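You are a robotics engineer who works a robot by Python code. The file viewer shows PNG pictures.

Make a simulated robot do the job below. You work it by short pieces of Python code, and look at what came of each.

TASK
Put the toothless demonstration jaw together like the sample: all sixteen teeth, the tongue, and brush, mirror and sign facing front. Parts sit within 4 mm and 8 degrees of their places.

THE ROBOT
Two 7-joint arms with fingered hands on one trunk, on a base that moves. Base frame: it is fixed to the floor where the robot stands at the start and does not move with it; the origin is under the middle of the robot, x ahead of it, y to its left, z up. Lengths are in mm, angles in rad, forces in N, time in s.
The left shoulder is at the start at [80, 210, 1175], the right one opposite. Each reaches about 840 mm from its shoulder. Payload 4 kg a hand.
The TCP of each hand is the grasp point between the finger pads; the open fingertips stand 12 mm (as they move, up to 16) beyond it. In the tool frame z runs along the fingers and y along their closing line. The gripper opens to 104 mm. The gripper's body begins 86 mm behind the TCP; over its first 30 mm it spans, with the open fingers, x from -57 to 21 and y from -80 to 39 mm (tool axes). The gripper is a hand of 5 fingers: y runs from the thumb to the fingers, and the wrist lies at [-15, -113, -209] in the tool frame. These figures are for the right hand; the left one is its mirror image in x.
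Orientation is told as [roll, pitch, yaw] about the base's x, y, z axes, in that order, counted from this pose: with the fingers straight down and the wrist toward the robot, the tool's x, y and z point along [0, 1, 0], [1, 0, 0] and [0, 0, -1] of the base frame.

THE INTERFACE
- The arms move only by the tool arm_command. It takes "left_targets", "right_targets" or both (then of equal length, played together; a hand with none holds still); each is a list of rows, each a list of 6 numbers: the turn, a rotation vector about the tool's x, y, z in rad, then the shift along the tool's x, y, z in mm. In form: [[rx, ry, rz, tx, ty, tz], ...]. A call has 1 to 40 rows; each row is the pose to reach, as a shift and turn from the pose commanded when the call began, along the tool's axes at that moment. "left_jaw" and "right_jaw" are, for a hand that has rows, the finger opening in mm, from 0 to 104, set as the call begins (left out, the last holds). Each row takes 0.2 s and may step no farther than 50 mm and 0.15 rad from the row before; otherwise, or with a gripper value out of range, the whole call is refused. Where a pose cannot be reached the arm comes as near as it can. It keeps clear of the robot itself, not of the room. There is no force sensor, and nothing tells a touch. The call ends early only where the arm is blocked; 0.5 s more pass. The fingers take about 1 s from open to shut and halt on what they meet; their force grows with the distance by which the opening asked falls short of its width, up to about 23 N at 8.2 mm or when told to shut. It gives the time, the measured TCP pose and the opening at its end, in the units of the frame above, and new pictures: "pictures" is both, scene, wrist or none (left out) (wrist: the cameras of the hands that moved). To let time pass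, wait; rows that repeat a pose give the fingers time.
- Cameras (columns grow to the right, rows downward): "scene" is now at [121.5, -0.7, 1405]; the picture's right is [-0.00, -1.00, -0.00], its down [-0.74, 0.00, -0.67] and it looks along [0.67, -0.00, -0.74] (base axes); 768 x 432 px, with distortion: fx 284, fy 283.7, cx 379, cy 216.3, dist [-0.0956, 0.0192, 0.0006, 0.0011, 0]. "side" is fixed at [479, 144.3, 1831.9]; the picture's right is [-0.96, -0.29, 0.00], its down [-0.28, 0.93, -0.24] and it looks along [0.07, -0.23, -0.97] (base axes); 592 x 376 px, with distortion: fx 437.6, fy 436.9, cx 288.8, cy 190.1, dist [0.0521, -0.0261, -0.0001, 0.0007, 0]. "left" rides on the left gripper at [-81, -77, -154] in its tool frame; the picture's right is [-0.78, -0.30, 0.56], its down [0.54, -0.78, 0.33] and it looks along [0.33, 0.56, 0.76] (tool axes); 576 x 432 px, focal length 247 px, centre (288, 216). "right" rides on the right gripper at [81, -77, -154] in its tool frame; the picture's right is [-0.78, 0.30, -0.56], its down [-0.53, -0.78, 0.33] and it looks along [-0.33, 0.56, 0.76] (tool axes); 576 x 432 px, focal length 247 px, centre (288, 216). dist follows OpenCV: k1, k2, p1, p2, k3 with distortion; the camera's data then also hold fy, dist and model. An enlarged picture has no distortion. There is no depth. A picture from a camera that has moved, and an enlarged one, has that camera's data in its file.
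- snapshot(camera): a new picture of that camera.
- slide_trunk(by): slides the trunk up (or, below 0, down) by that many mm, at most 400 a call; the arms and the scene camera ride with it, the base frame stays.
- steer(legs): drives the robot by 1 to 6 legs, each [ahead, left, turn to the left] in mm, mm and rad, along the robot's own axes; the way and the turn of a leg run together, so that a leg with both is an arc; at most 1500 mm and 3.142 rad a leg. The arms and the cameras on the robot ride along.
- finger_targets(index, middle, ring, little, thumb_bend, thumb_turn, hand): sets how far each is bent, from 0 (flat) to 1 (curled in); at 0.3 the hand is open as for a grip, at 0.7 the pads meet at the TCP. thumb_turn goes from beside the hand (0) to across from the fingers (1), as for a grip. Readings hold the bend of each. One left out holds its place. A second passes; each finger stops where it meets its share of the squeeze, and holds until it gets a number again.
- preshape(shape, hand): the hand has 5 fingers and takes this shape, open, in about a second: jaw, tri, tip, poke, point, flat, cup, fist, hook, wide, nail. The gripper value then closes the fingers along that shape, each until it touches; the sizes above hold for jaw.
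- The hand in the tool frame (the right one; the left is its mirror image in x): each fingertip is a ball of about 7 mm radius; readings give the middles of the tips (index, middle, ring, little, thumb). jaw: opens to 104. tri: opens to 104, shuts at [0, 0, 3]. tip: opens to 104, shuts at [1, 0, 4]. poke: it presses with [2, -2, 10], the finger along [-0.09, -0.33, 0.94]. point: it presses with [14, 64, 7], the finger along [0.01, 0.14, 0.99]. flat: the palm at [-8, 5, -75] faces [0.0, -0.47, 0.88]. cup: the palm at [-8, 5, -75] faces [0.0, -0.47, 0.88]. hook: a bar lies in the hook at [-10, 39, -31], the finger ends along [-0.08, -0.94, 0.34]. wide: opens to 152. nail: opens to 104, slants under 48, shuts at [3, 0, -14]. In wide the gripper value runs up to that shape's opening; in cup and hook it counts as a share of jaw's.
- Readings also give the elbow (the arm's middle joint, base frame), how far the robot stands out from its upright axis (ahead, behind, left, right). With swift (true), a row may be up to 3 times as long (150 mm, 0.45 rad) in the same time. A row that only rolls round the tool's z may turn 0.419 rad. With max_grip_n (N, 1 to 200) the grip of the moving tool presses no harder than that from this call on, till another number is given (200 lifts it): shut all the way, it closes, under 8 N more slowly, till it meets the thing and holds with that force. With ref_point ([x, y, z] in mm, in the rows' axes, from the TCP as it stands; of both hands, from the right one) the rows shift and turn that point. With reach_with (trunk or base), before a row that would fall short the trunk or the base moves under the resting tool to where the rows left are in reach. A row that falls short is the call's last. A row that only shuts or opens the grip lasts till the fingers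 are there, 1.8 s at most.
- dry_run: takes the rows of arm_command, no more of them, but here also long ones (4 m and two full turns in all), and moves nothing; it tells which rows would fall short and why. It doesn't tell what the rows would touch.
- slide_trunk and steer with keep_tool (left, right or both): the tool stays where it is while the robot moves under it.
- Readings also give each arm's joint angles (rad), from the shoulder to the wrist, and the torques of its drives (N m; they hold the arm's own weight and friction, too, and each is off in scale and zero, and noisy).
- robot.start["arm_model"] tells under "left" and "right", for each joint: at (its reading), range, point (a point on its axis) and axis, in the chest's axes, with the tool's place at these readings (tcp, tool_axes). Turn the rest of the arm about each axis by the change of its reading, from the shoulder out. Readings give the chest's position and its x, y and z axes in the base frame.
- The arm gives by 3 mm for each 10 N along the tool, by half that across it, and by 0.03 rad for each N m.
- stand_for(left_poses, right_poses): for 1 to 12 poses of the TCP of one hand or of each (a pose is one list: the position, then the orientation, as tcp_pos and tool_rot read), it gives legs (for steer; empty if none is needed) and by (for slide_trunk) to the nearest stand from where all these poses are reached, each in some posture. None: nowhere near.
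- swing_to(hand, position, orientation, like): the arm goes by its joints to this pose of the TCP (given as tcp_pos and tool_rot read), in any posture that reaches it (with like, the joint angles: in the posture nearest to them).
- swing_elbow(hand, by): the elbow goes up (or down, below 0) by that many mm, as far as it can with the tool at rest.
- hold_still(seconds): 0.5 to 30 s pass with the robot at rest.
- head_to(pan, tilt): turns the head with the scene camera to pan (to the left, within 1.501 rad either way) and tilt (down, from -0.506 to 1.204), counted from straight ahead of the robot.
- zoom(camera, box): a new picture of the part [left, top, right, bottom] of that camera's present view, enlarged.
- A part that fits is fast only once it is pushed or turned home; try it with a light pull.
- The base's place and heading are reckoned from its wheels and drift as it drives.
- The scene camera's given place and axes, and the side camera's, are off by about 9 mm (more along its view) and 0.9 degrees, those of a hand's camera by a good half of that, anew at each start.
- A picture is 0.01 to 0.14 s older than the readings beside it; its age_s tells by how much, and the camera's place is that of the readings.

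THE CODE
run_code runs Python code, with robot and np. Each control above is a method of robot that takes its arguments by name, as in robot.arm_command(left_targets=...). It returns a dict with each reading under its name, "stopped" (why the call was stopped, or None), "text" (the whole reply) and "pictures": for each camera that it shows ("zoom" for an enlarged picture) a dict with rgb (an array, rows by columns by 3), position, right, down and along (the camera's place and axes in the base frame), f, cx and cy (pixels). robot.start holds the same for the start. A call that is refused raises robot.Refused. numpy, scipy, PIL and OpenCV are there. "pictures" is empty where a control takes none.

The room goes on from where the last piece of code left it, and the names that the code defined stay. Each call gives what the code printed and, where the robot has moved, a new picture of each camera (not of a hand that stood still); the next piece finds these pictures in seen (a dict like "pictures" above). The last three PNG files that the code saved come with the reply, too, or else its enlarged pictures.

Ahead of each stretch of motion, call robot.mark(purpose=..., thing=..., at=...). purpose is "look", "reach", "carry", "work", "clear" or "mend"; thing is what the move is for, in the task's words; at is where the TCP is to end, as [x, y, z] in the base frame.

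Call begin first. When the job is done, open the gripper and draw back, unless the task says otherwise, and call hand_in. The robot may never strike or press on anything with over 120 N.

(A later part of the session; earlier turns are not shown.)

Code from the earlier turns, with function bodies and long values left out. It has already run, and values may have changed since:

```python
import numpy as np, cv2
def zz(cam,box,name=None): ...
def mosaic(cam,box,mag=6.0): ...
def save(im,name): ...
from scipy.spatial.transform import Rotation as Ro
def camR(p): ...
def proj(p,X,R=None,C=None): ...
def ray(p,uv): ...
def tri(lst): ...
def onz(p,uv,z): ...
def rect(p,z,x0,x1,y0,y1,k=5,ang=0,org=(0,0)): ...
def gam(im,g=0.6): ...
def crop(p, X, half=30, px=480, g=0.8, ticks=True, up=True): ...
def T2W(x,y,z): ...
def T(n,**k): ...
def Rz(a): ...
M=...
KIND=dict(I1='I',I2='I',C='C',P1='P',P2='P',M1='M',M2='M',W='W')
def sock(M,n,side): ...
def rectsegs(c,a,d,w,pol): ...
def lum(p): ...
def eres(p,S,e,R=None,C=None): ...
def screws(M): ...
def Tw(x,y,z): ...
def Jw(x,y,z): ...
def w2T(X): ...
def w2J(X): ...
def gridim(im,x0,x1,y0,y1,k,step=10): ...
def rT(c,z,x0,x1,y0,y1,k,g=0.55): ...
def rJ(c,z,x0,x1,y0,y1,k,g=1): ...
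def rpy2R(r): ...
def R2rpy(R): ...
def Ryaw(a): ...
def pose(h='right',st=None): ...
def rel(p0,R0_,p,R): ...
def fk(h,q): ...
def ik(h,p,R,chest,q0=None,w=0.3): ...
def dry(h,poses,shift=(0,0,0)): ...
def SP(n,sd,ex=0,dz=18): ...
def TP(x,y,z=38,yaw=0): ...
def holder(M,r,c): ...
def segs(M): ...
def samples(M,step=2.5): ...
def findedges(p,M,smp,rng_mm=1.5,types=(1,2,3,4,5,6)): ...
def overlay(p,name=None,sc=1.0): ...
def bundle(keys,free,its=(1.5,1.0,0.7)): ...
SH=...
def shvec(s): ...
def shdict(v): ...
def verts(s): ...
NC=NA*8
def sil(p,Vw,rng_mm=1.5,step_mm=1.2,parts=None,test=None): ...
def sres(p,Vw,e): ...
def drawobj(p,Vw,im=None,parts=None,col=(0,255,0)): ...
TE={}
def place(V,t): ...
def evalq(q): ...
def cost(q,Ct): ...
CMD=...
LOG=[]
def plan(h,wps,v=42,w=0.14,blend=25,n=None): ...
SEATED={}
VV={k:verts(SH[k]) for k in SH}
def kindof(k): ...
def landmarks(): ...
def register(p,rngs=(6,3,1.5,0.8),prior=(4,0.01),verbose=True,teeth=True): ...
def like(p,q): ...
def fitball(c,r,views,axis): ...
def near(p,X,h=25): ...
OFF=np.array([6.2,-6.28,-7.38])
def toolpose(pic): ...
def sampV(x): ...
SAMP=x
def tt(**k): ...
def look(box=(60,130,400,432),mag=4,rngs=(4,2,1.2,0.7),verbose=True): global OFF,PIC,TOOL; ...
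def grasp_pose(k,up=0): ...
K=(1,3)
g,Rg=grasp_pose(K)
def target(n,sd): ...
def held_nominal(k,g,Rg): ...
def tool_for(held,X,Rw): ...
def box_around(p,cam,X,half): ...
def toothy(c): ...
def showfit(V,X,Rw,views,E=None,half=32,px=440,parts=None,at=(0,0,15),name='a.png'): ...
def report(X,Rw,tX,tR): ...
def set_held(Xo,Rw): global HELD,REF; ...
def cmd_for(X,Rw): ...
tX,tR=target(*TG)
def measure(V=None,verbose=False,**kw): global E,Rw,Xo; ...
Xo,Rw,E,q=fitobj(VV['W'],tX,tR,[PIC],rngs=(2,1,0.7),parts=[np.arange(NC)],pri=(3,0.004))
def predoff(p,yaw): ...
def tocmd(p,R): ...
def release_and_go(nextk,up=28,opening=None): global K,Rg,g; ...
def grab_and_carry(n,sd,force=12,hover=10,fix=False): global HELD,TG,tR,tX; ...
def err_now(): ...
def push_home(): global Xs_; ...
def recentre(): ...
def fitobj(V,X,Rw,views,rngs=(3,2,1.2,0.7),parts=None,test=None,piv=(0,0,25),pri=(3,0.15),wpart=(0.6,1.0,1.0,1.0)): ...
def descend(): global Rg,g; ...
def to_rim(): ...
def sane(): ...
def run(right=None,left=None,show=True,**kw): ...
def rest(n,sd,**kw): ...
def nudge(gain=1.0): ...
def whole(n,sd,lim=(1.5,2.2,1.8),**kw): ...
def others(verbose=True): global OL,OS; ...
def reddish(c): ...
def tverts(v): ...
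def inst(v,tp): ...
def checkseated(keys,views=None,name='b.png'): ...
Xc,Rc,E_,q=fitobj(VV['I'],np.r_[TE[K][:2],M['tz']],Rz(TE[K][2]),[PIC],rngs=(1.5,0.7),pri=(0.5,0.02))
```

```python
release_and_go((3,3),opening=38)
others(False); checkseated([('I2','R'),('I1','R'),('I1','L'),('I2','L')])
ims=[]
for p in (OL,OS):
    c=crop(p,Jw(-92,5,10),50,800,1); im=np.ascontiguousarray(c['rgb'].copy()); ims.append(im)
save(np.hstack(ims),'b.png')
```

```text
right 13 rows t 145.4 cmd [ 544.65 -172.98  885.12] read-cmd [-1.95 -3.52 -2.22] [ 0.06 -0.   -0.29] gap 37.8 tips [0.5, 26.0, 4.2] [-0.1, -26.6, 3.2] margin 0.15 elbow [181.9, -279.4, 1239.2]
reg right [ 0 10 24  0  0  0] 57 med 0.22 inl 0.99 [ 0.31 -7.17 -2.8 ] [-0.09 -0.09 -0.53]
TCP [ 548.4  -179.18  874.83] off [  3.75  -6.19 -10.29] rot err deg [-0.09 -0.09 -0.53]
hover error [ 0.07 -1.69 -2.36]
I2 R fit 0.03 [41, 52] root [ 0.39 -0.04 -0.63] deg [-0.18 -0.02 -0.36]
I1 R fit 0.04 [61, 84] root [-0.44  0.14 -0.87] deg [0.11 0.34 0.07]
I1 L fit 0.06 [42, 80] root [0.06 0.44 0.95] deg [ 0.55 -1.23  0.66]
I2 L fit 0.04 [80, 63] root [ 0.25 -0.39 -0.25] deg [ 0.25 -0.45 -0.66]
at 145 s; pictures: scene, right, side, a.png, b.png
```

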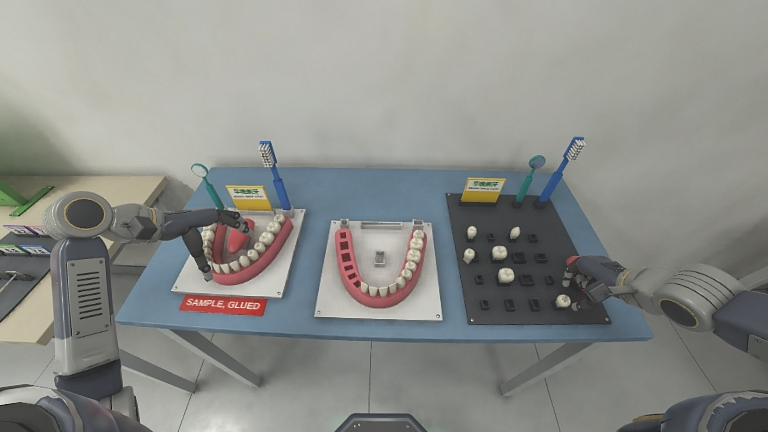

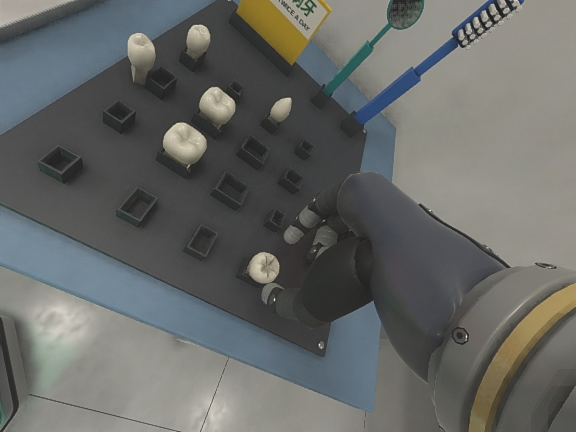

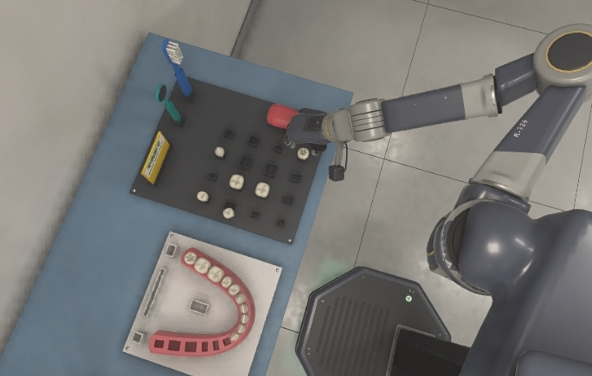

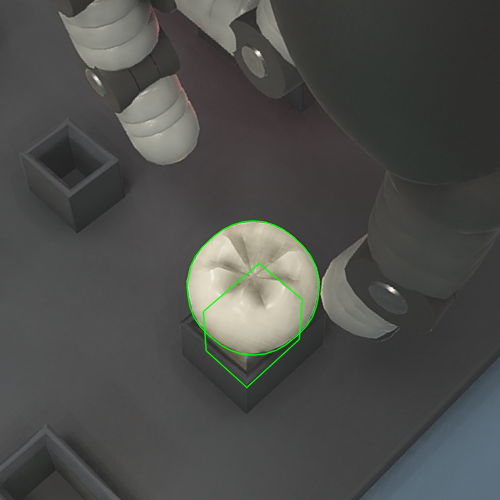

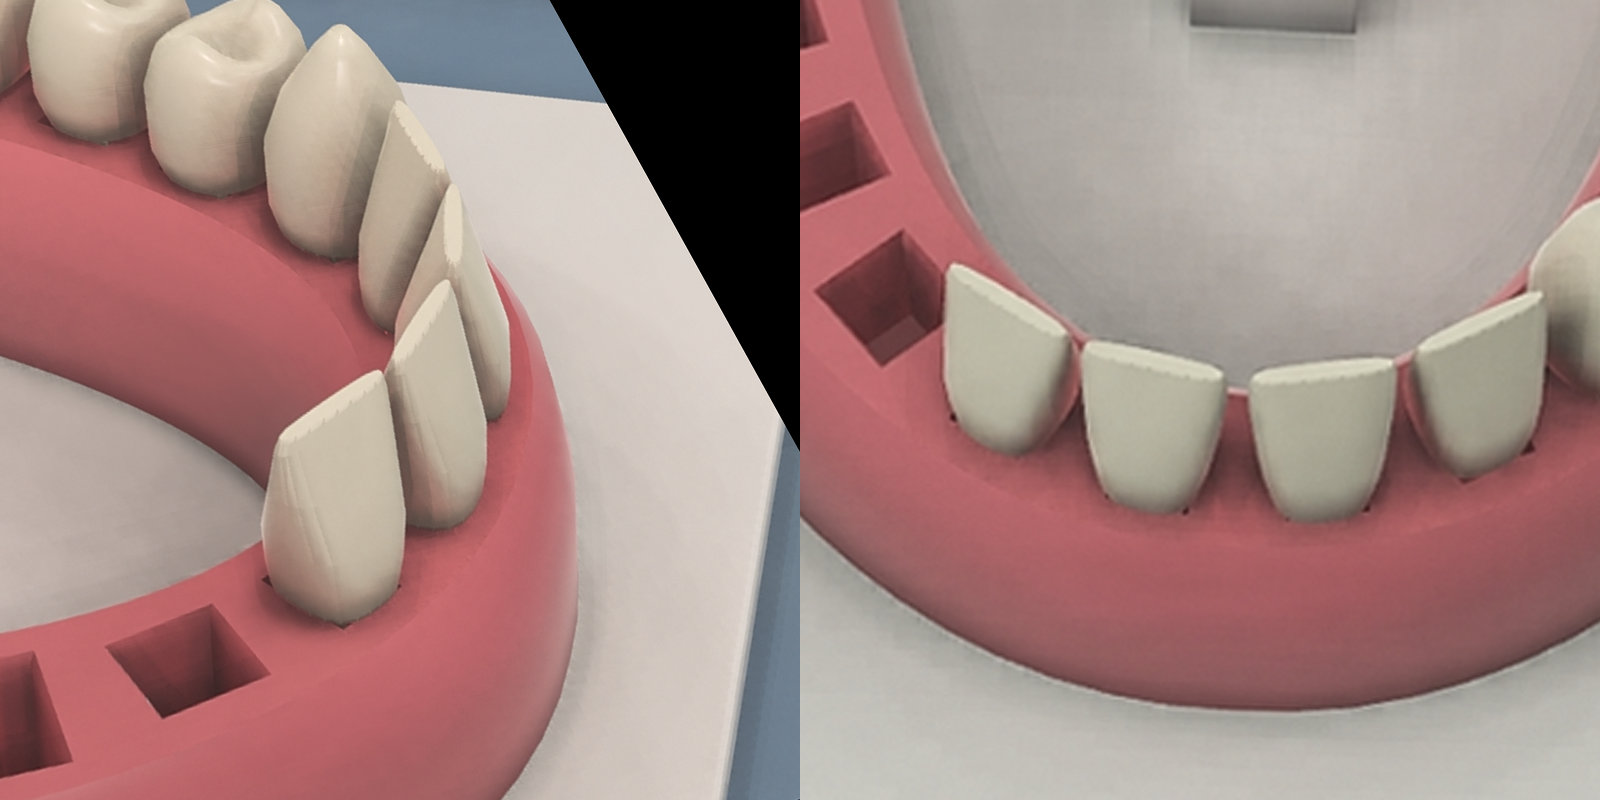

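```python
cL,cS=[crop(p,Jw(-92,5,10),50,800,1) for p in (OL,OS)]
for nm,a,b in [('I2L distal',(282,437),(155,267)),('I2L mesial',(381,374),(264,330)),('I1L distal',(392,362),(288,345)),('I1L mesial',(447,283),(421,372)),('I1R mesial',(453,260),(453,378)),('I1R distal',(453,186),(594,363)),('I2R mesial',(440,170),(618,350)),('I2R distal',(400,103),(740,294))]:
    X=tri([(cL,a),(cS,b)]); print(nm,w2J(X),(proj(cL,X)-a).round(1))
print('sample edge height',SAMP[3]+SH['I']['z1']-M['jz'])
```

```text
I2L distal [-84.17  35.61  26.97] [0.5 0.4]
I2L mesial [-92.64  21.66  27.06] [-2.4 -1.7]
I1L distal [-93.7   18.56  26.37] [0.5 0.3]
I1L mesial [-97.09   2.2   26.94] [-1.7 -1.2]
I1R mesial [-97.45  -1.81  27.35] [0.9 0.7]
I1R distal [-94.25 -18.76  26.73] [-0.4 -0.3]
I2R mesial [-92.19 -21.63  26.91] [0.7 0.5]
I2R distal [-83.93 -36.17  27.07] [-1.1 -0.8]
sample edge height 27.566058197600228
at 145 s; pictures: none, as the robot has not moved
```

```python
_look=look
def look(box=None,mag=4,rngs=(4,2,1.2,0.7),verbose=True):
    if box is None: box=(0,20,420,432) if CMD['right'][0][1]<60 else (60,60,400,432)
    return _look(box,mag,rngs,verbose)
look(rngs=(4,2,1.2,0.7))
whole('W','L')
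```

```text
reg right [ 0 37 28  0  0  0] 239 med 0.23 inl 0.97 [ 0.77  0.96 -0.04] [-0.07 -0.02 -0.52]
TCP [ 548.44 -179.16  874.93] off [  3.79  -6.18 -10.19] rot err deg [-0.07 -0.02 -0.52]
grasp error (tool axes) [2.04 1.03 0.49] off [  4.37  -4.16 -10.68]
after nudge (tool axes) [ 0.04 -0.58 -0.95]
right 1 rows t 149.2 cmd [ 543.97 -173.32  859.87] read-cmd [-1.17  0.42 -0.87] [-0.07  0.21 -0.3 ] gap 22.9 tips [0.8, 15.6, 3.9] [0.4, -19.7, 3.4] margin 0.15 elbow [181.3, -286.8, 1211.6]
right 19 rows t 154.4 cmd [714.79 315.68 911.89] read-cmd [-1.59  3.32  1.31] [ 0.02 -0.    0.03] gap 21.2 tips [0.2, 14.4, 4.0] [0.4, -19.7, 3.4] margin 0.72 elbow [540.7, -12.2, 1136.9]
off [ 6.1   5.87 -7.71] [ 0.32 -0.03 -0.35]
fit 0.09 [0.04 0.03 0.05] [0.13 0.13 0.28] [78, 87, 107]
root vs seat (socket axes) [ 6.86 -1.45 33.38] tilt/turn deg [ 1.19 -5.91  4.32]
slip in hand [0.54 1.38 0.24] [-5.61  1.3  -4.65]
off [ 4.6   3.89 -8.68] [ 0.56  0.14 -0.13]
fit 0.11 [0.04 0.03 0.05] [0.13 0.15 0.29] [71, 79, 115]
root vs seat (socket axes) [-1.63  0.98 21.89] tilt/turn deg [-0.62 -0.18 -0.29]
slip in hand [-0.33  0.04  0.14] [ 0.04 -0.76  0.57]
right 5 rows t 156.9 cmd [715.37 314.07 878.25] read-cmd [-2.87  0.03  1.85] [-0.11  0.22 -0.14] gap 21.2 tips [0.2, 14.4, 4.0] [0.6, -20.1, 3.1] margin 0.74 elbow [539.4, -10.3, 1130.0]
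SEATED? fit 0.11 [53, 37, 73] root vs seat (socket axes) [-0.77 -0.39 -0.53] tilt/turn deg [-0.49  0.63 -0.22]
  by the tool [-0.45 -0.59 -1.04] torques [21.0, 5.15, 0.57]
DONE
at 157 s; pictures: scene, right, side, a.png, b.png
```

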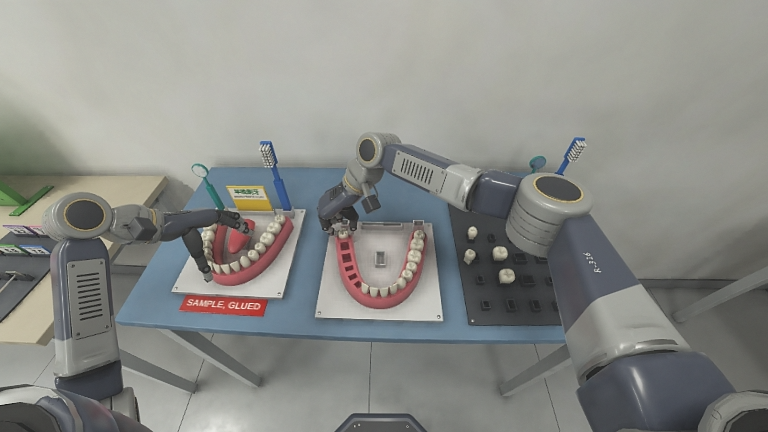

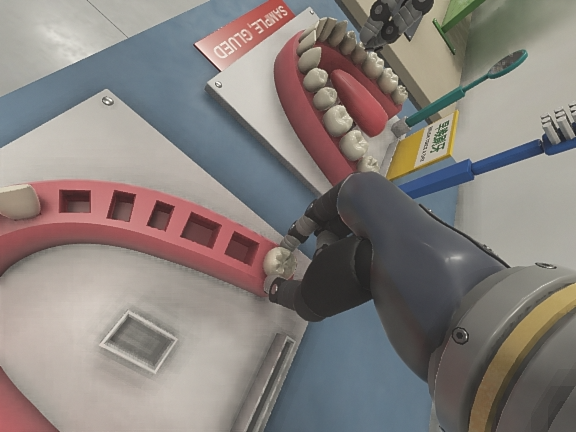

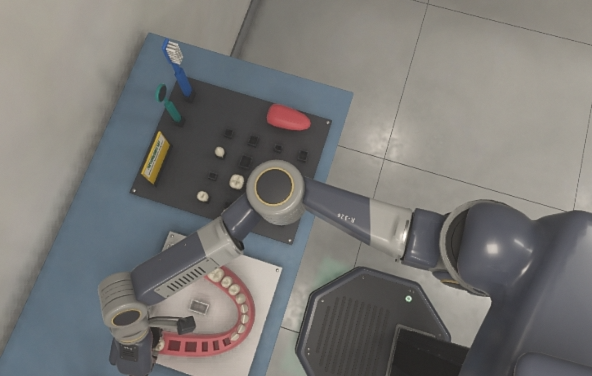

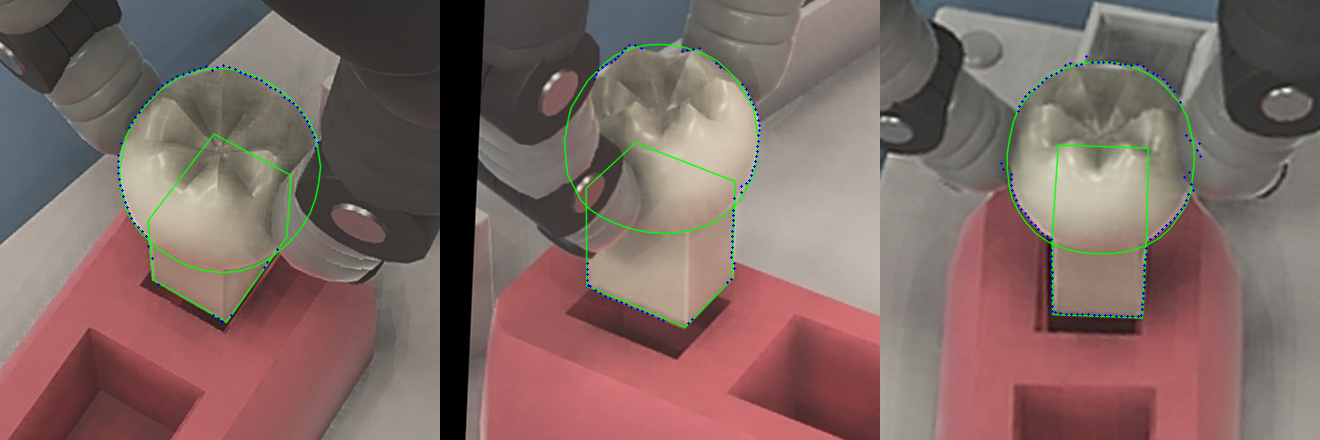

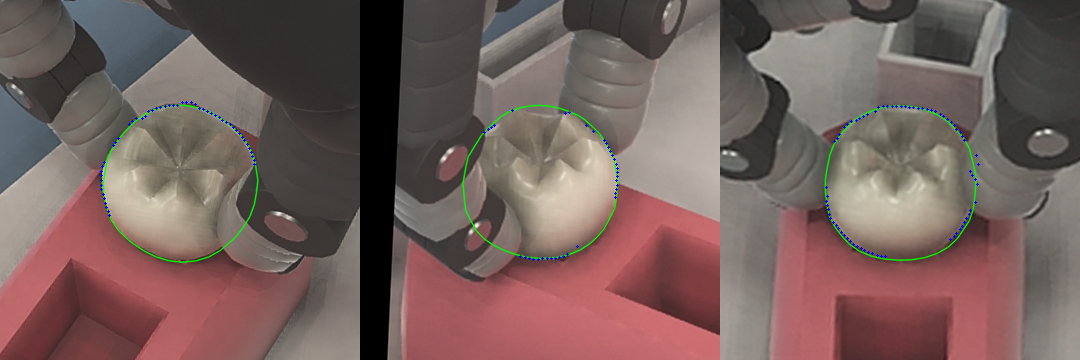

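```python
release_and_go((1,1)); whole('M2','L',lim=(2.2,2.2,1.8))
```

```text
right 16 rows t 162.8 cmd [671.09 -64.82 885.86] read-cmd [-1.29 -0.78  2.44] [0.01 0.34 0.39] gap 44.7 tips [-0.1, 28.9, 4.5] [0.9, -30.1, 3.2] margin 0.55 elbow [350.9, -273.5, 1196.5]
reg right [ 0 36  0  7  0 44] 188 med 0.20 inl 0.94 [ 3.17 -6.21  1.62] [-0.02  0.18  0.05]
TCP [678.57 -67.36 878.82] off [ 7.48 -2.55 -7.04] rot err deg [-0.02  0.18  0.05]
hover error [ 1.44 -0.42  1.13]
grasp error (tool axes) [-1.45 -1.54  2.22] off [ 5.4  -3.96 -9.25]
after nudge (tool axes) [-0.24  0.33 -0.2 ]
right 1 rows t 166.2 cmd [671.72 -62.99 858.94] read-cmd [-1.72 -0.81  0.36] [-0.02  0.13  0.1 ] gap 26.0 tips [1.4, 18.3, 3.8] [0.9, -20.9, 2.6] margin 0.61 elbow [351.7, -270.4, 1177.2]
right 19 rows t 171.2 cmd [683.8  307.23 909.89] read-cmd [-3.1  -3.23 -0.39] [-0.08  0.16  0.35] gap 25.0 tips [1.4, 18.3, 3.8] [0.7, -21.3, 3.3] margin 0.76 elbow [532.6, -43.9, 1123.2]
off [ 5.42  0.51 -9.06] [ 0.03  0.13 -0.18]
fit 0.10 [0.03 0.03 0.04] [0.13 0.11 0.19] [103, 108, 137]
root vs seat (socket axes) [-3.29 -0.4  30.14] tilt/turn deg [ 0.75 -0.51 -0.03]
slip in hand [-0.57  0.33  0.39] [-0.45  0.64 -0.16]
off [ 4.71  1.45 -7.61] [ 0.31  0.28 -0.17]
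fit 0.11 [0.03 0.03 0.04] [0.15 0.12 0.2 ] [87, 98, 112]
root vs seat (socket axes) [ 1.27 -0.09 24.65] tilt/turn deg [ 0.11 -0.49  0.55]
slip in hand [-0.08  0.15 -0.21] [-0.2   0.02 -0.53]
right 5 rows t 173.2 cmd [683.41 309.63 876.78] read-cmd [-3.31 -0.13  0.72] [0.03 0.02 0.3 ] gap 26.0 tips [0.8, 17.2, 3.2] [0.7, -22.3, 3.3] margin 0.80 elbow [534.6, -43.0, 1110.5]
SEATED? fit 0.11 [60, 47, 88] root vs seat (socket axes) [ 0.59 -0.58 -0.35] tilt/turn deg [ 0.01 -0.19 -0.3 ]
  by the tool [ 1.12 -0.83 -1.11] torques [19.24, 6.79, 1.42]
DONE
at 173 s; pictures: scene, right, side, a.png, b.png
```

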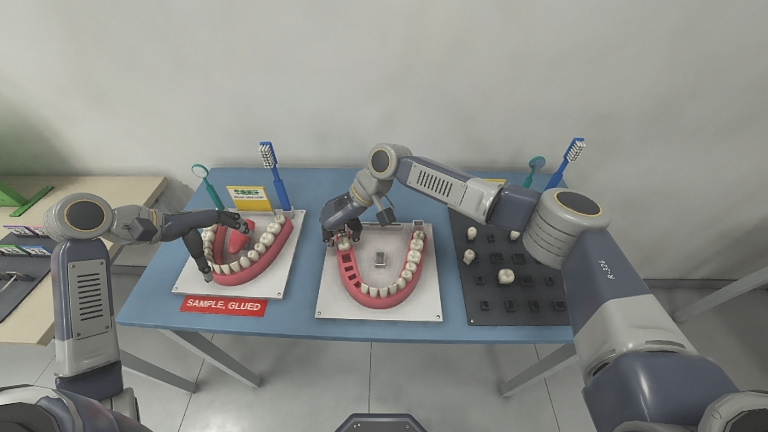

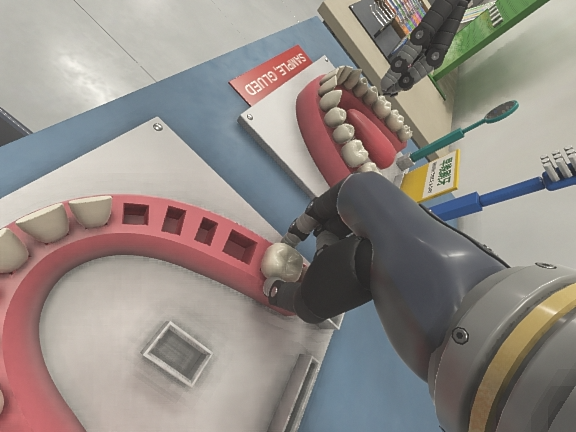

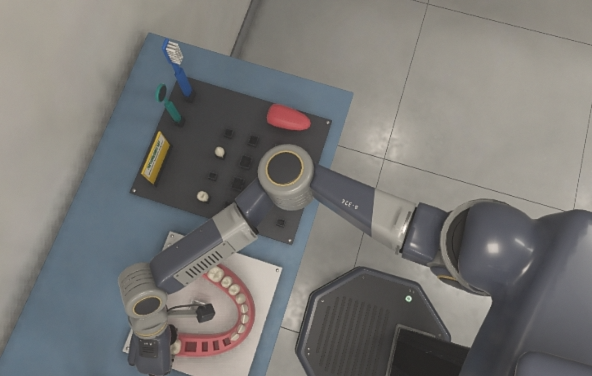

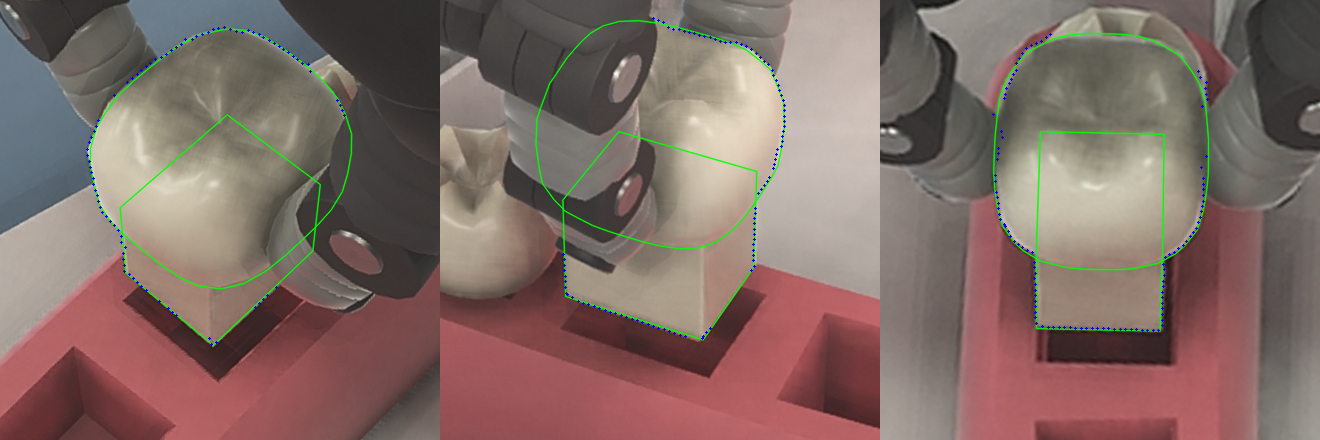

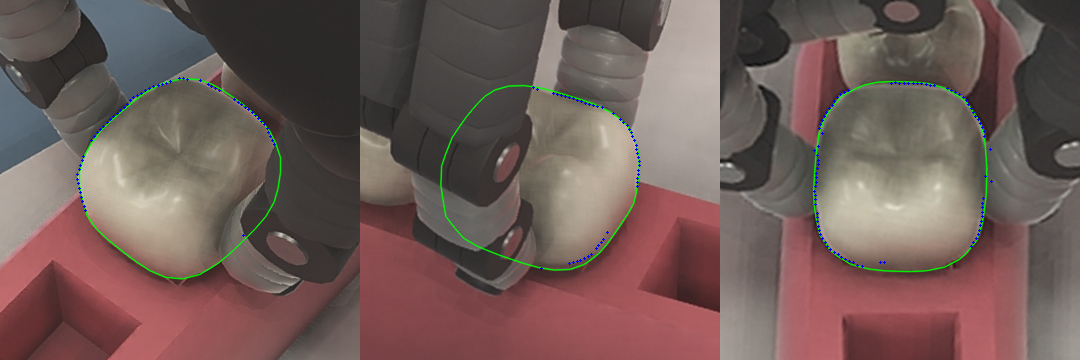

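```python
def descend():
    global g,Rg
    g,Rg=grasp_pose(K); cp,cR=CMD['right']; d=g-TOOL[0]; e=d+[0,0,28]; t=cp+d-np.clip(e*0.5,-1,1)+[0.3,0,0]; R=Rg@TOOL[1].T@cR
    run(right=plan('right',[(t+[0,0,14],R),(t,R)],v=16,blend=6),show=False)
    look(verbose=False); print('grasp error (tool axes)',Rg.T@(TOOL[0]-g),'off',OFF)
def to_rim():
    set_held(Xo,Rw); e=(cmd_for(tX,tR)[0]-CMD['right'][0])*[1,1,0]; n_=np.linalg.norm(e); ff=np.array([0.6,0,0])-e/max(n_,1e-6)*min(1.0,0.35*n_)
    run(right=plan('right',[cmd_for(tX+ff+[0,0,27],tR),cmd_for(tX+ff+[0,0,23],tR)],v=9,w=0.08,blend=3),show=False)
    measure(); e,a=err_now(); return np.abs(e[:2]).max()<1.9 and np.abs(a).max()<3.5 and e[2]>20.5
release_and_go((2,1)); whole('M1','L',lim=(2.2,2.2,1.8))
```

```text
right 17 rows t 179.1 cmd [609.05 -62.5  885.93] read-cmd [-2.55 -0.3   0.07] [-0.17  0.12  0.11] gap 45.2 tips [-0.3, 28.3, 3.5] [0.2, -31.0, 3.6] margin 0.50 elbow [294.7, -288.4, 1166.9]
reg right [ 0 64  0  3  0 31] 164 med 0.21 inl 0.96 [-1.03 -3.75 -1.17] [-0.24  0.04 -0.17]
TCP [612.32 -64.33 877.63] off [ 3.27 -1.83 -8.3 ] rot err deg [-0.24  0.04 -0.17]
hover error [-1.88  1.1  -0.06]
grasp error (tool axes) [-0.2   0.61  0.04] off [ 4.51 -2.59 -8.31]
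right 1 rows t 181.8 cmd [610.29 -63.05 857.96] read-cmd [-1.99 -0.35  0.94] [ 0.05  0.27 -0.01] gap 26.8 tips [-0.6, 17.9, 3.1] [-0.7, -19.6, 3.1] margin 0.53 elbow [293.6, -287.3, 1146.7]
right 20 rows t 187.0 cmd [650.01 302.59 909.4 ] read-cmd [-2.51  0.01  2.6 ] [-0.11  0.04  0.14] gap 26.1 tips [-0.6, 17.9, 3.1] [-0.7, -19.6, 3.1] margin 0.75 elbow [528.4, -59.9, 1128.0]
off [ 4.1   3.71 -6.11] [ 0.13 -0.06 -0.17]
fit 0.08 [0.03 0.03 0.04] [0.11 0.1  0.19] [111, 102, 105]
root vs seat (socket axes) [ 3.65 -0.59 32.97] tilt/turn deg [-0.29 -0.43  0.07]
slip in hand [-0.48  1.52  0.25] [-0.32 -0.2  -0.24]
off [ 3.36  4.39 -7.89] [ 0.02  0.34 -0.06]
fit 0.10 [0.03 0.03 0.05] [0.14 0.12 0.25] [68, 88, 101]
root vs seat (socket axes) [ 1.94 -0.13 21.26] tilt/turn deg [ 0.01 -0.42  1.51]
slip in hand [-0.23  0.26 -0.04] [-0.43 -0.41 -1.39]
off [ 3.74  4.23 -7.64] [ 0.43 -0.   -0.08]
fit 0.11 [0.03 0.03 0.05] [0.14 0.13 0.26] [60, 85, 100]
root vs seat (socket axes) [ 0.1  -0.64 21.54] tilt/turn deg [-0.49 -0.62  0.41]
slip in hand [-0.04  0.17  0.  ] [-0.31 -0.06 -0.43]
right 5 rows t 190.2 cmd [651.28 298.72 876.62] read-cmd [-1.58  0.38  0.78] [-0.03  0.25  0.21] gap 26.1 tips [-0.3, 20.3, 2.5] [-1.7, -19.3, 3.1] margin 0.78 elbow [531.4, -58.1, 1114.8]
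SEATED? fit 0.11 [65, 56, 90] root vs seat (socket axes) [-0.13 -0.57 -0.44] tilt/turn deg [-0.15  0.03 -1.21]
  by the tool [-0.76 -0.14 -0.96] torques [18.4, 6.64, 0.28]
DONE
at 190 s; pictures: scene, right, side, a.png, b.png
```

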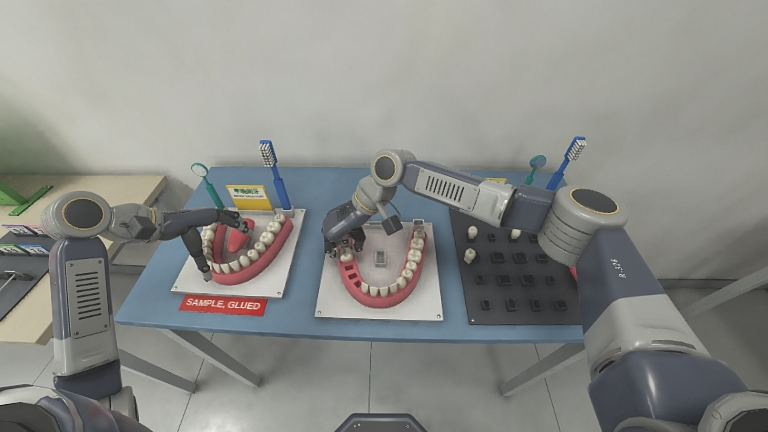

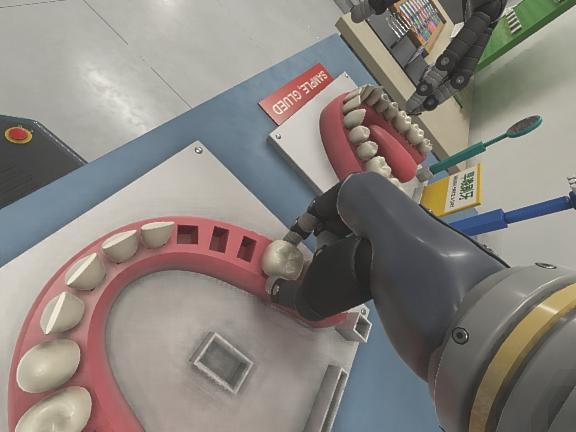

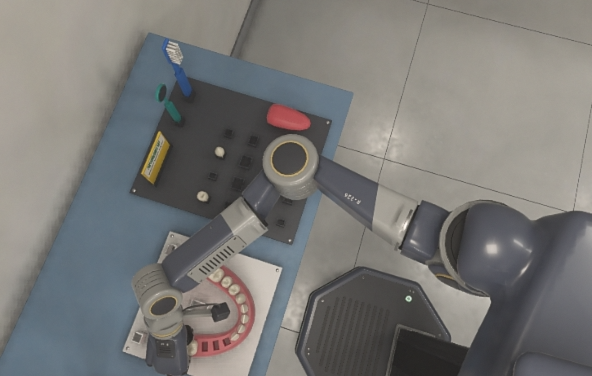

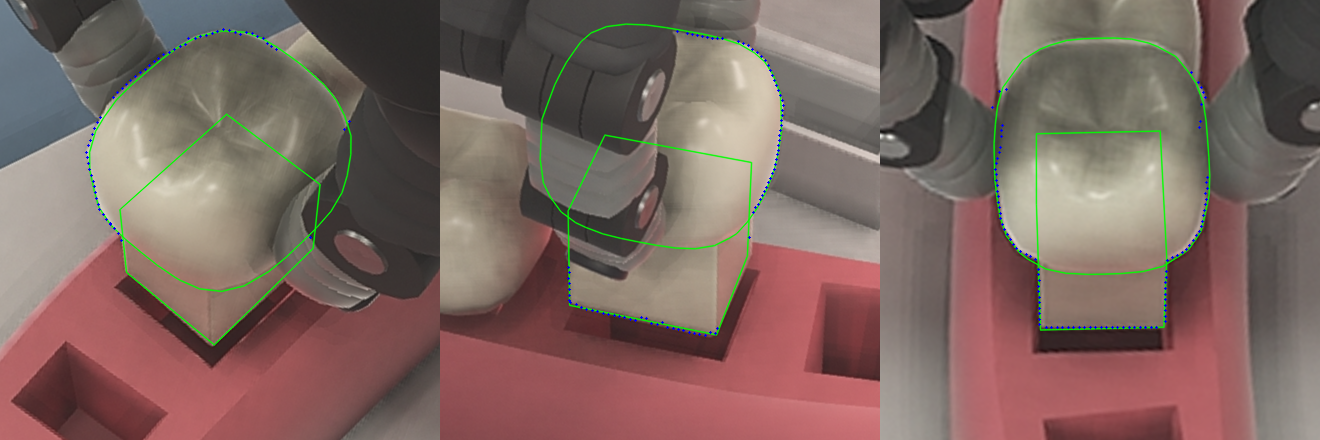

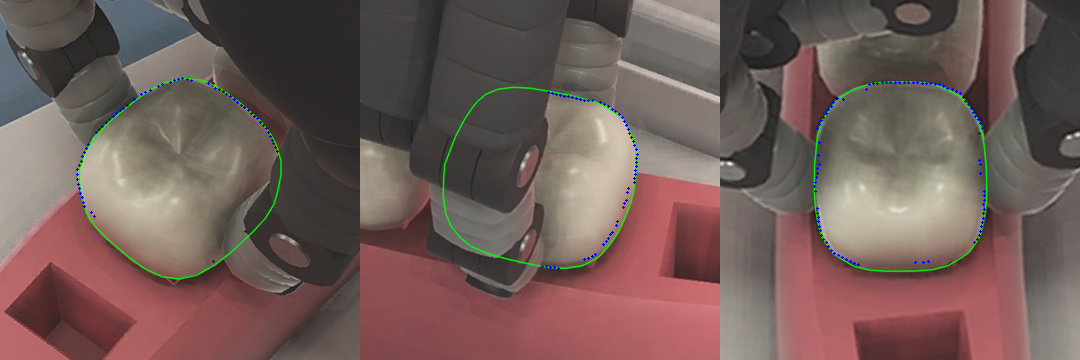

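```python
release_and_go((1,0),opening=39); whole('P2','L',lim=(1.5,1.6,1.8))
```

```text
right 12 rows t 194.9 cmd [666.11  10.98 886.76] read-cmd [-1.91  0.32 -0.06] [-0.21  0.27 -0.04] gap 37.2 tips [-0.5, 27.1, 4.1] [0.1, -27.6, 3.2] margin 0.65 elbow [366.6, -267.7, 1161.3]
reg right [  5  20   0   8   0 150] 261 med 0.44 inl 0.87 [ 1.3  -2.57 -1.46] [-0.19  0.14 -0.37]
TCP [670.63  10.73 877.77] off [ 4.52 -0.25 -9.  ] rot err deg [-0.19  0.14 -0.37]
hover error [-1.13  1.17 -0.92]
grasp error (tool axes) [ 1.09 -0.47  0.22] off [ 3.74 -0.27 -8.75]
right 1 rows t 197.6 cmd [666.97  10.4  859.22] read-cmd [-3.47  1.8   0.48] [0.17 0.05 0.05] gap 18.1 tips [-0.5, 14.4, 4.2] [-0.2, -18.7, 3.1] margin 0.71 elbow [362.4, -269.9, 1142.5]
right 15 rows t 201.6 cmd [622.04 291.41 909.19] read-cmd [-0.04  0.19  0.91] [-0.14 -0.01  0.03] gap 18.0 tips [-0.5, 14.4, 4.2] [-0.2, -18.7, 3.1] margin 0.76 elbow [528.1, -76.5, 1126.2]
off [ 5.43  3.78 -7.93] [ 0.16 -0.   -0.35]
fit 0.07 [0.03 0.04 0.05] [0.13 0.11 0.27] [65, 70, 61]
root vs seat (socket axes) [-0.76 -3.12 29.8 ] tilt/turn deg [-0.01 -0.4   1.36]
slip in hand [-1.16 -0.77  0.56] [-0.25  0.06 -1.7 ]
off [ 4.75  2.79 -7.92] [ 0.52  0.25 -0.35]
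fit 0.06 [0.03 0.04 0.07] [0.14 0.12 0.31] [53, 61, 57]
root vs seat (socket axes) [-0.84 -0.54 23.02] tilt/turn deg [ 0.03 -0.6   0.36]
slip in hand [-0.08  0.13 -0.02] [-0.18 -0.09 -0.36]
right 5 rows t 203.8 cmd [619.95 292.37 878.04] read-cmd [-1.65 -0.77  1.76] [-0.03 -0.05  0.09] gap 18.0 tips [-0.5, 14.4, 4.2] [0.4, -18.0, 3.2] margin 0.81 elbow [523.8, -76.3, 1109.1]
SEATED? fit 0.07 [48, 7, 50] root vs seat (socket axes) [ 0.16 -0.05 -0.31] tilt/turn deg [-0.43  0.01 -0.06]
  by the tool [ 0.16  0.09 -1.04] torques [16.32, 5.93, 1.8]
DONE
at 204 s; pictures: scene, right, side, a.png, b.png
```

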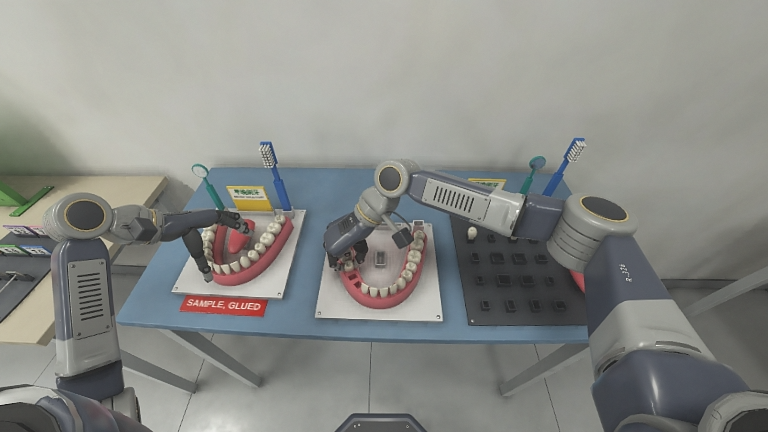

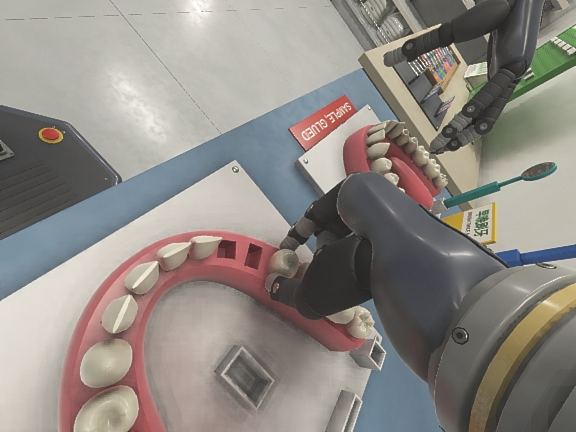

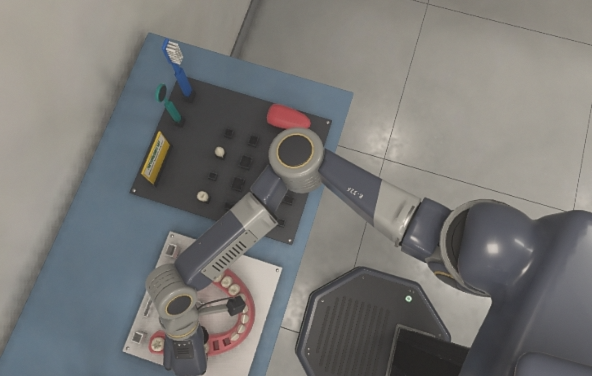

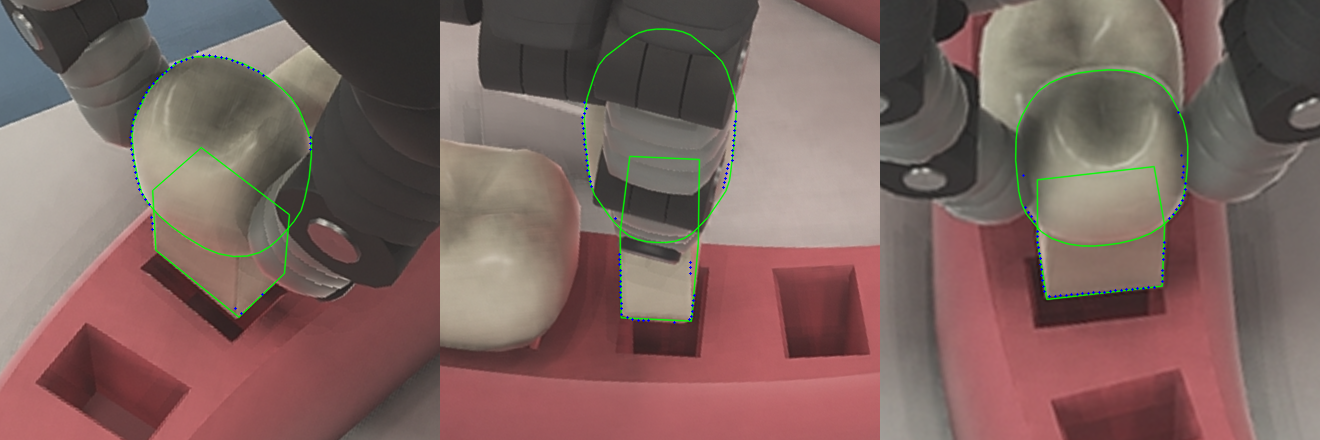

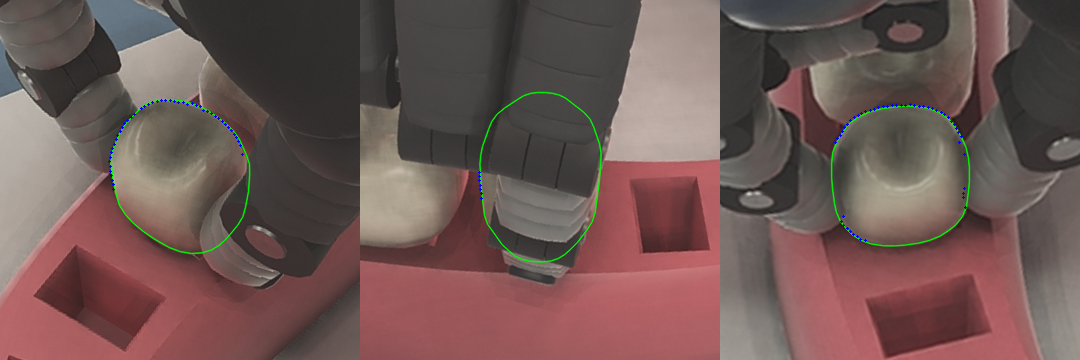

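```python
release_and_go((0,0)); whole('P1','L',lim=(1.6,2.2,1.8))
```

```text
right 18 rows t 209.9 cmd [734.36 -10.28 887.29] read-cmd [-4.26  0.28  1.11] [0.06 0.17 0.22] gap 38.5 tips [0.9, 26.6, 3.4] [-0.2, -27.3, 3.1] margin 0.57 elbow [421.4, -234.6, 1188.7]
reg right [ 0  4 23 13  0 66] 97 med 0.23 inl 0.89 [ 1.25 -5.1  -1.18] [ 0.09  0.07 -0.08]
TCP [739.28 -12.21 878.21] off [ 4.92 -1.93 -9.08] rot err deg [ 0.09  0.07 -0.08]
hover error [-2.11 -0.57 -0.48]
grasp error (tool axes) [ 0.33 -0.05 -0.1 ] off [ 5.58 -1.31 -8.74]
right 1 rows t 212.4 cmd [735.78  -9.99 859.53] read-cmd [-2.38  0.59 -0.03] [0.15 0.24 0.14] gap 18.4 tips [-0.2, 15.8, 3.6] [0.2, -17.0, 3.0] margin 0.62 elbow [428.7, -232.5, 1169.0]
right 21 rows t 217.1 cmd [600.09 282.73 909.87] read-cmd [-3.09  0.37  1.53] [-0.23  0.43  0.12] gap 17.9 tips [1.3, 15.3, 4.0] [0.2, -17.3, 2.6] margin 0.76 elbow [525.7, -79.3, 1123.7]
off [ 3.08  3.99 -8.43] [ 0.23  0.24 -0.21]
fit 0.10 [0.03 0.04 0.05] [0.13 0.11 0.27] [78, 58, 72]
root vs seat (socket axes) [ 1.58 -1.01 30.84] tilt/turn deg [-0.45  0.54  0.54]
slip in hand [-1.85  0.01 -0.62] [ 0.86 -0.55 -0.75]
off [ 4.24  4.64 -8.33] [ 0.4   0.11 -0.2 ]
fit 0.09 [0.03 0.04 0.06] [0.15 0.11 0.27] [64, 62, 47]
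root vs seat (socket axes) [ 0.63 -0.64 23.06] tilt/turn deg [ 1.54 -0.46 -6.56]
slip in hand [1.6  0.14 0.06] [-0.4   1.65  6.59]
off [ 4.29  4.37 -6.56] [ 0.51  0.1  -0.24]
fit 0.08 [0.03 0.04 0.06] [0.16 0.12 0.27] [65, 51, 41]
root vs seat (socket axes) [-0.76 -0.96 24.78] tilt/turn deg [-1.33  1.15  4.38]
slip in hand [-0.93 -0.64 -0.24] [ 1.24 -1.07 -4.47]
CHECK rim
at 219 s; pictures: scene, right, side, a.png
```

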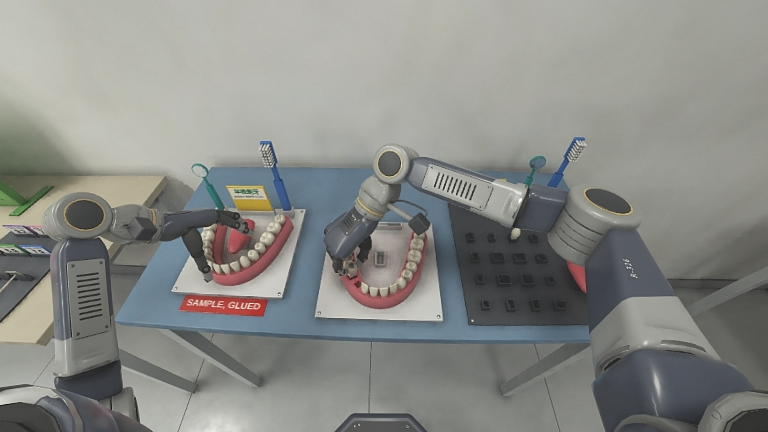

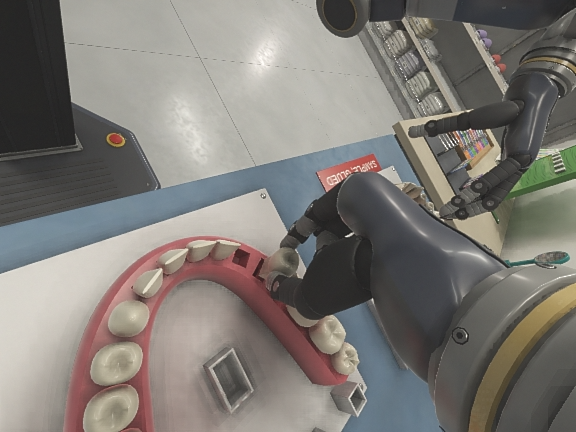

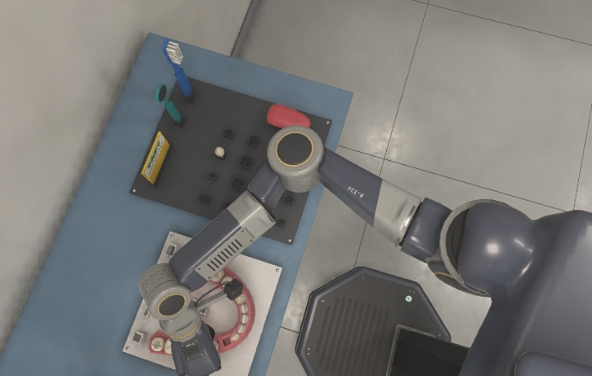

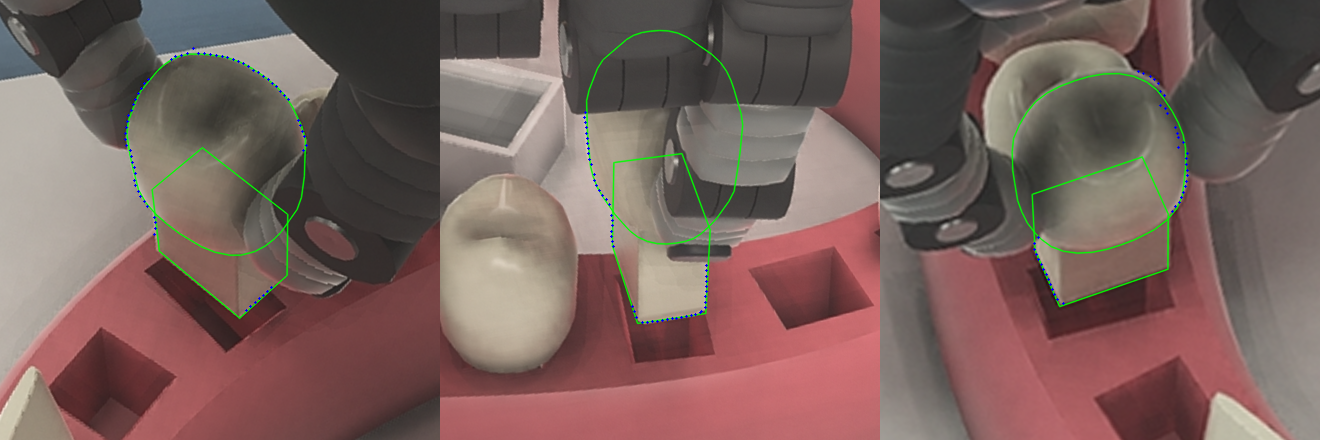

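```python
print([ (l[2]['right_fingertips'][0],l[2]['right_fingertips'][4]) for l in LOG[-3:]])
e=Ro.from_matrix(tR.T@Rw).as_rotvec(); Rw=tR@Ro.from_rotvec(e*[0.6,0.6,0.5]).as_matrix()
print(push_home())
```

```text
[([1.3, 15.3, 4.0], [0.2, -17.3, 2.6]), ([1.2, 15.3, 3.1], [0.8, -16.6, 3.4]), ([1.2, 16.1, 3.1], [0.8, -16.6, 3.4])]
right 5 rows t 220.4 cmd [599.53 280.45 875.68] read-cmd [-2.83  0.35  2.92] [-0.01  0.22  0.13] gap 18.9 tips [-0.1, 14.9, 3.6] [-0.3, -17.6, 3.1] margin 0.77 elbow [523.2, -71.9, 1106.2]
SEATED? fit 0.11 [45, 16, 52] root vs seat (socket axes) [-0.48  0.47 -0.27] tilt/turn deg [0.23 0.22 0.4 ]
  by the tool [-0.57  0.34 -1.55] torques [16.15, 4.94, 1.13]
True
at 220 s; pictures: scene, right, side, b.png
```

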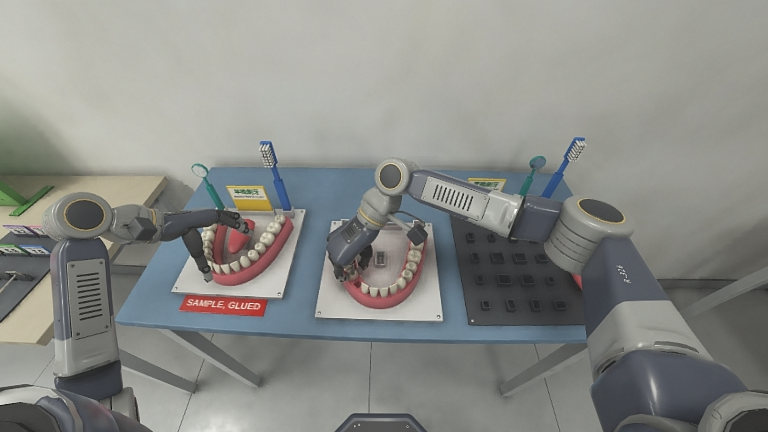

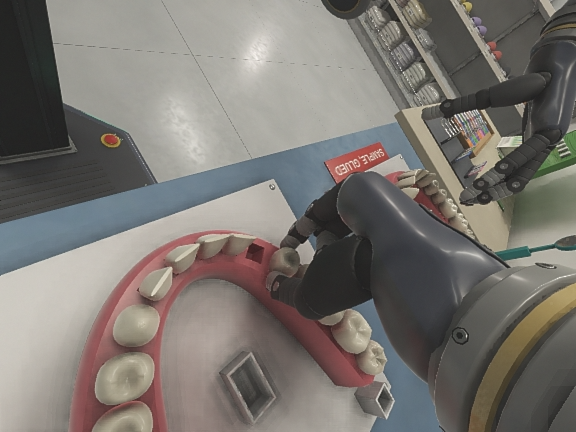

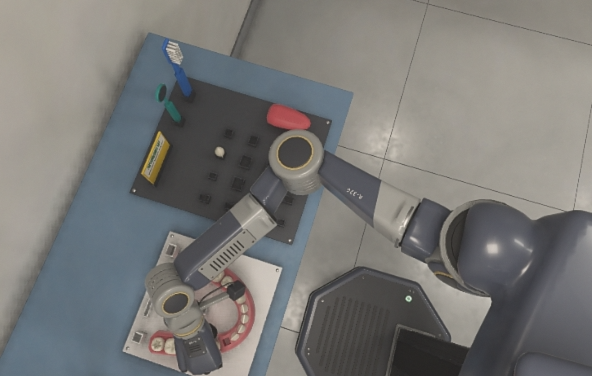

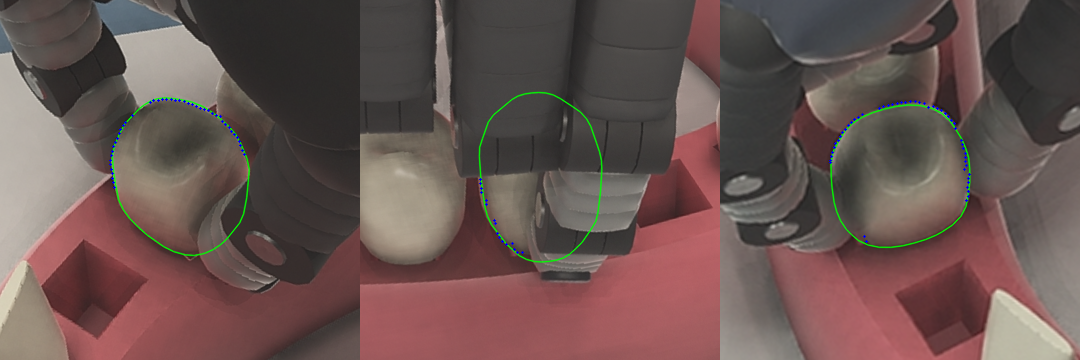

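```python
release_and_go((0,2)); whole('C','L',lim=(1.5,2.0,1.8),hover=12)
```

```text
right 19 rows t 226.9 cmd [ 731.98 -122.1   887.79] read-cmd [-1.88 -0.7   0.51] [ 0.06 -0.    0.34] gap 35.4 tips [0.5, 23.7, 4.5] [-0.6, -24.5, 2.8] margin 0.60 elbow [357.2, -267.9, 1181.1]
reg right [ 0 37  0  4  0  0] 26 med 0.10 inl 1.00 [ 1.76 -7.84 -2.4 ] [ 0.09 -0.22  0.04]
TCP [ 738.25 -125.76  878.76] off [ 6.27 -3.67 -9.03] rot err deg [ 0.09 -0.22  0.04]
hover error [-0.29 -0.48  0.07]
grasp error (tool axes) [ 0.43 -1.87  0.09] off [ 4.25 -2.95 -9.16]
right 1 rows t 229.1 cmd [ 732.42 -121.86  859.76] read-cmd [-3.72  0.76 -0.16] [ 0.16  0.24 -0.2 ] gap 18.0 tips [0.3, 12.1, 3.9] [-0.7, -18.3, 2.6] margin 0.66 elbow [363.5, -270.0, 1167.9]
right 23 rows t 234.7 cmd [582.21 267.17 911.52] read-cmd [-2.11 -2.07  1.38] [-0.15  0.24  0.08] gap 16.7 tips [0.3, 12.1, 3.9] [0.2, -16.8, 1.5] margin 0.64 elbow [525.7, -80.5, 1126.7]
off [ 3.66  1.11 -7.09] [ 0.14  0.11 -0.39]
fit 0.09 [0.03 0.03 0.06] [0.13 0.1  0.38] [63, 69, 59]
root vs seat (socket axes) [-2.63  2.15 34.34] tilt/turn deg [-0.07 -4.34 -1.87]
slip in hand [-0.12 -0.68 -0.92] [-4.17 -0.01  1.48]
off [ 3.31  2.68 -8.07] [ 0.26  0.13 -0.43]
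fit 0.08 [0.03 0.04 0.08] [0.18 0.13 0.59] [45, 50, 46]
root vs seat (socket axes) [ 0.06 -0.94 21.49] tilt/turn deg [-0.4   0.4   0.68]
slip in hand [-0.09 -0.05  0.53] [ 0.51 -0.4  -0.69]
right 5 rows t 236.9 cmd [581.52 270.92 877.33] read-cmd [-2.32 -0.52  1.77] [-0.06  0.19  0.1 ] gap 16.7 tips [0.3, 12.1, 3.9] [1.6, -16.8, 1.8] margin 0.69 elbow [530.0, -63.7, 1118.0]
SEATED? fit 0.07 [32, 7, 50] root vs seat (socket axes) [ 0.37 -0.2   0.09] tilt/turn deg [-0.18 -0.48 -0.03]
  by the tool [ 0.31 -0.14 -1.37] torques [16.38, 6.12, 1.2]
DONE
at 237 s; pictures: scene, right, side, a.png, b.png
```

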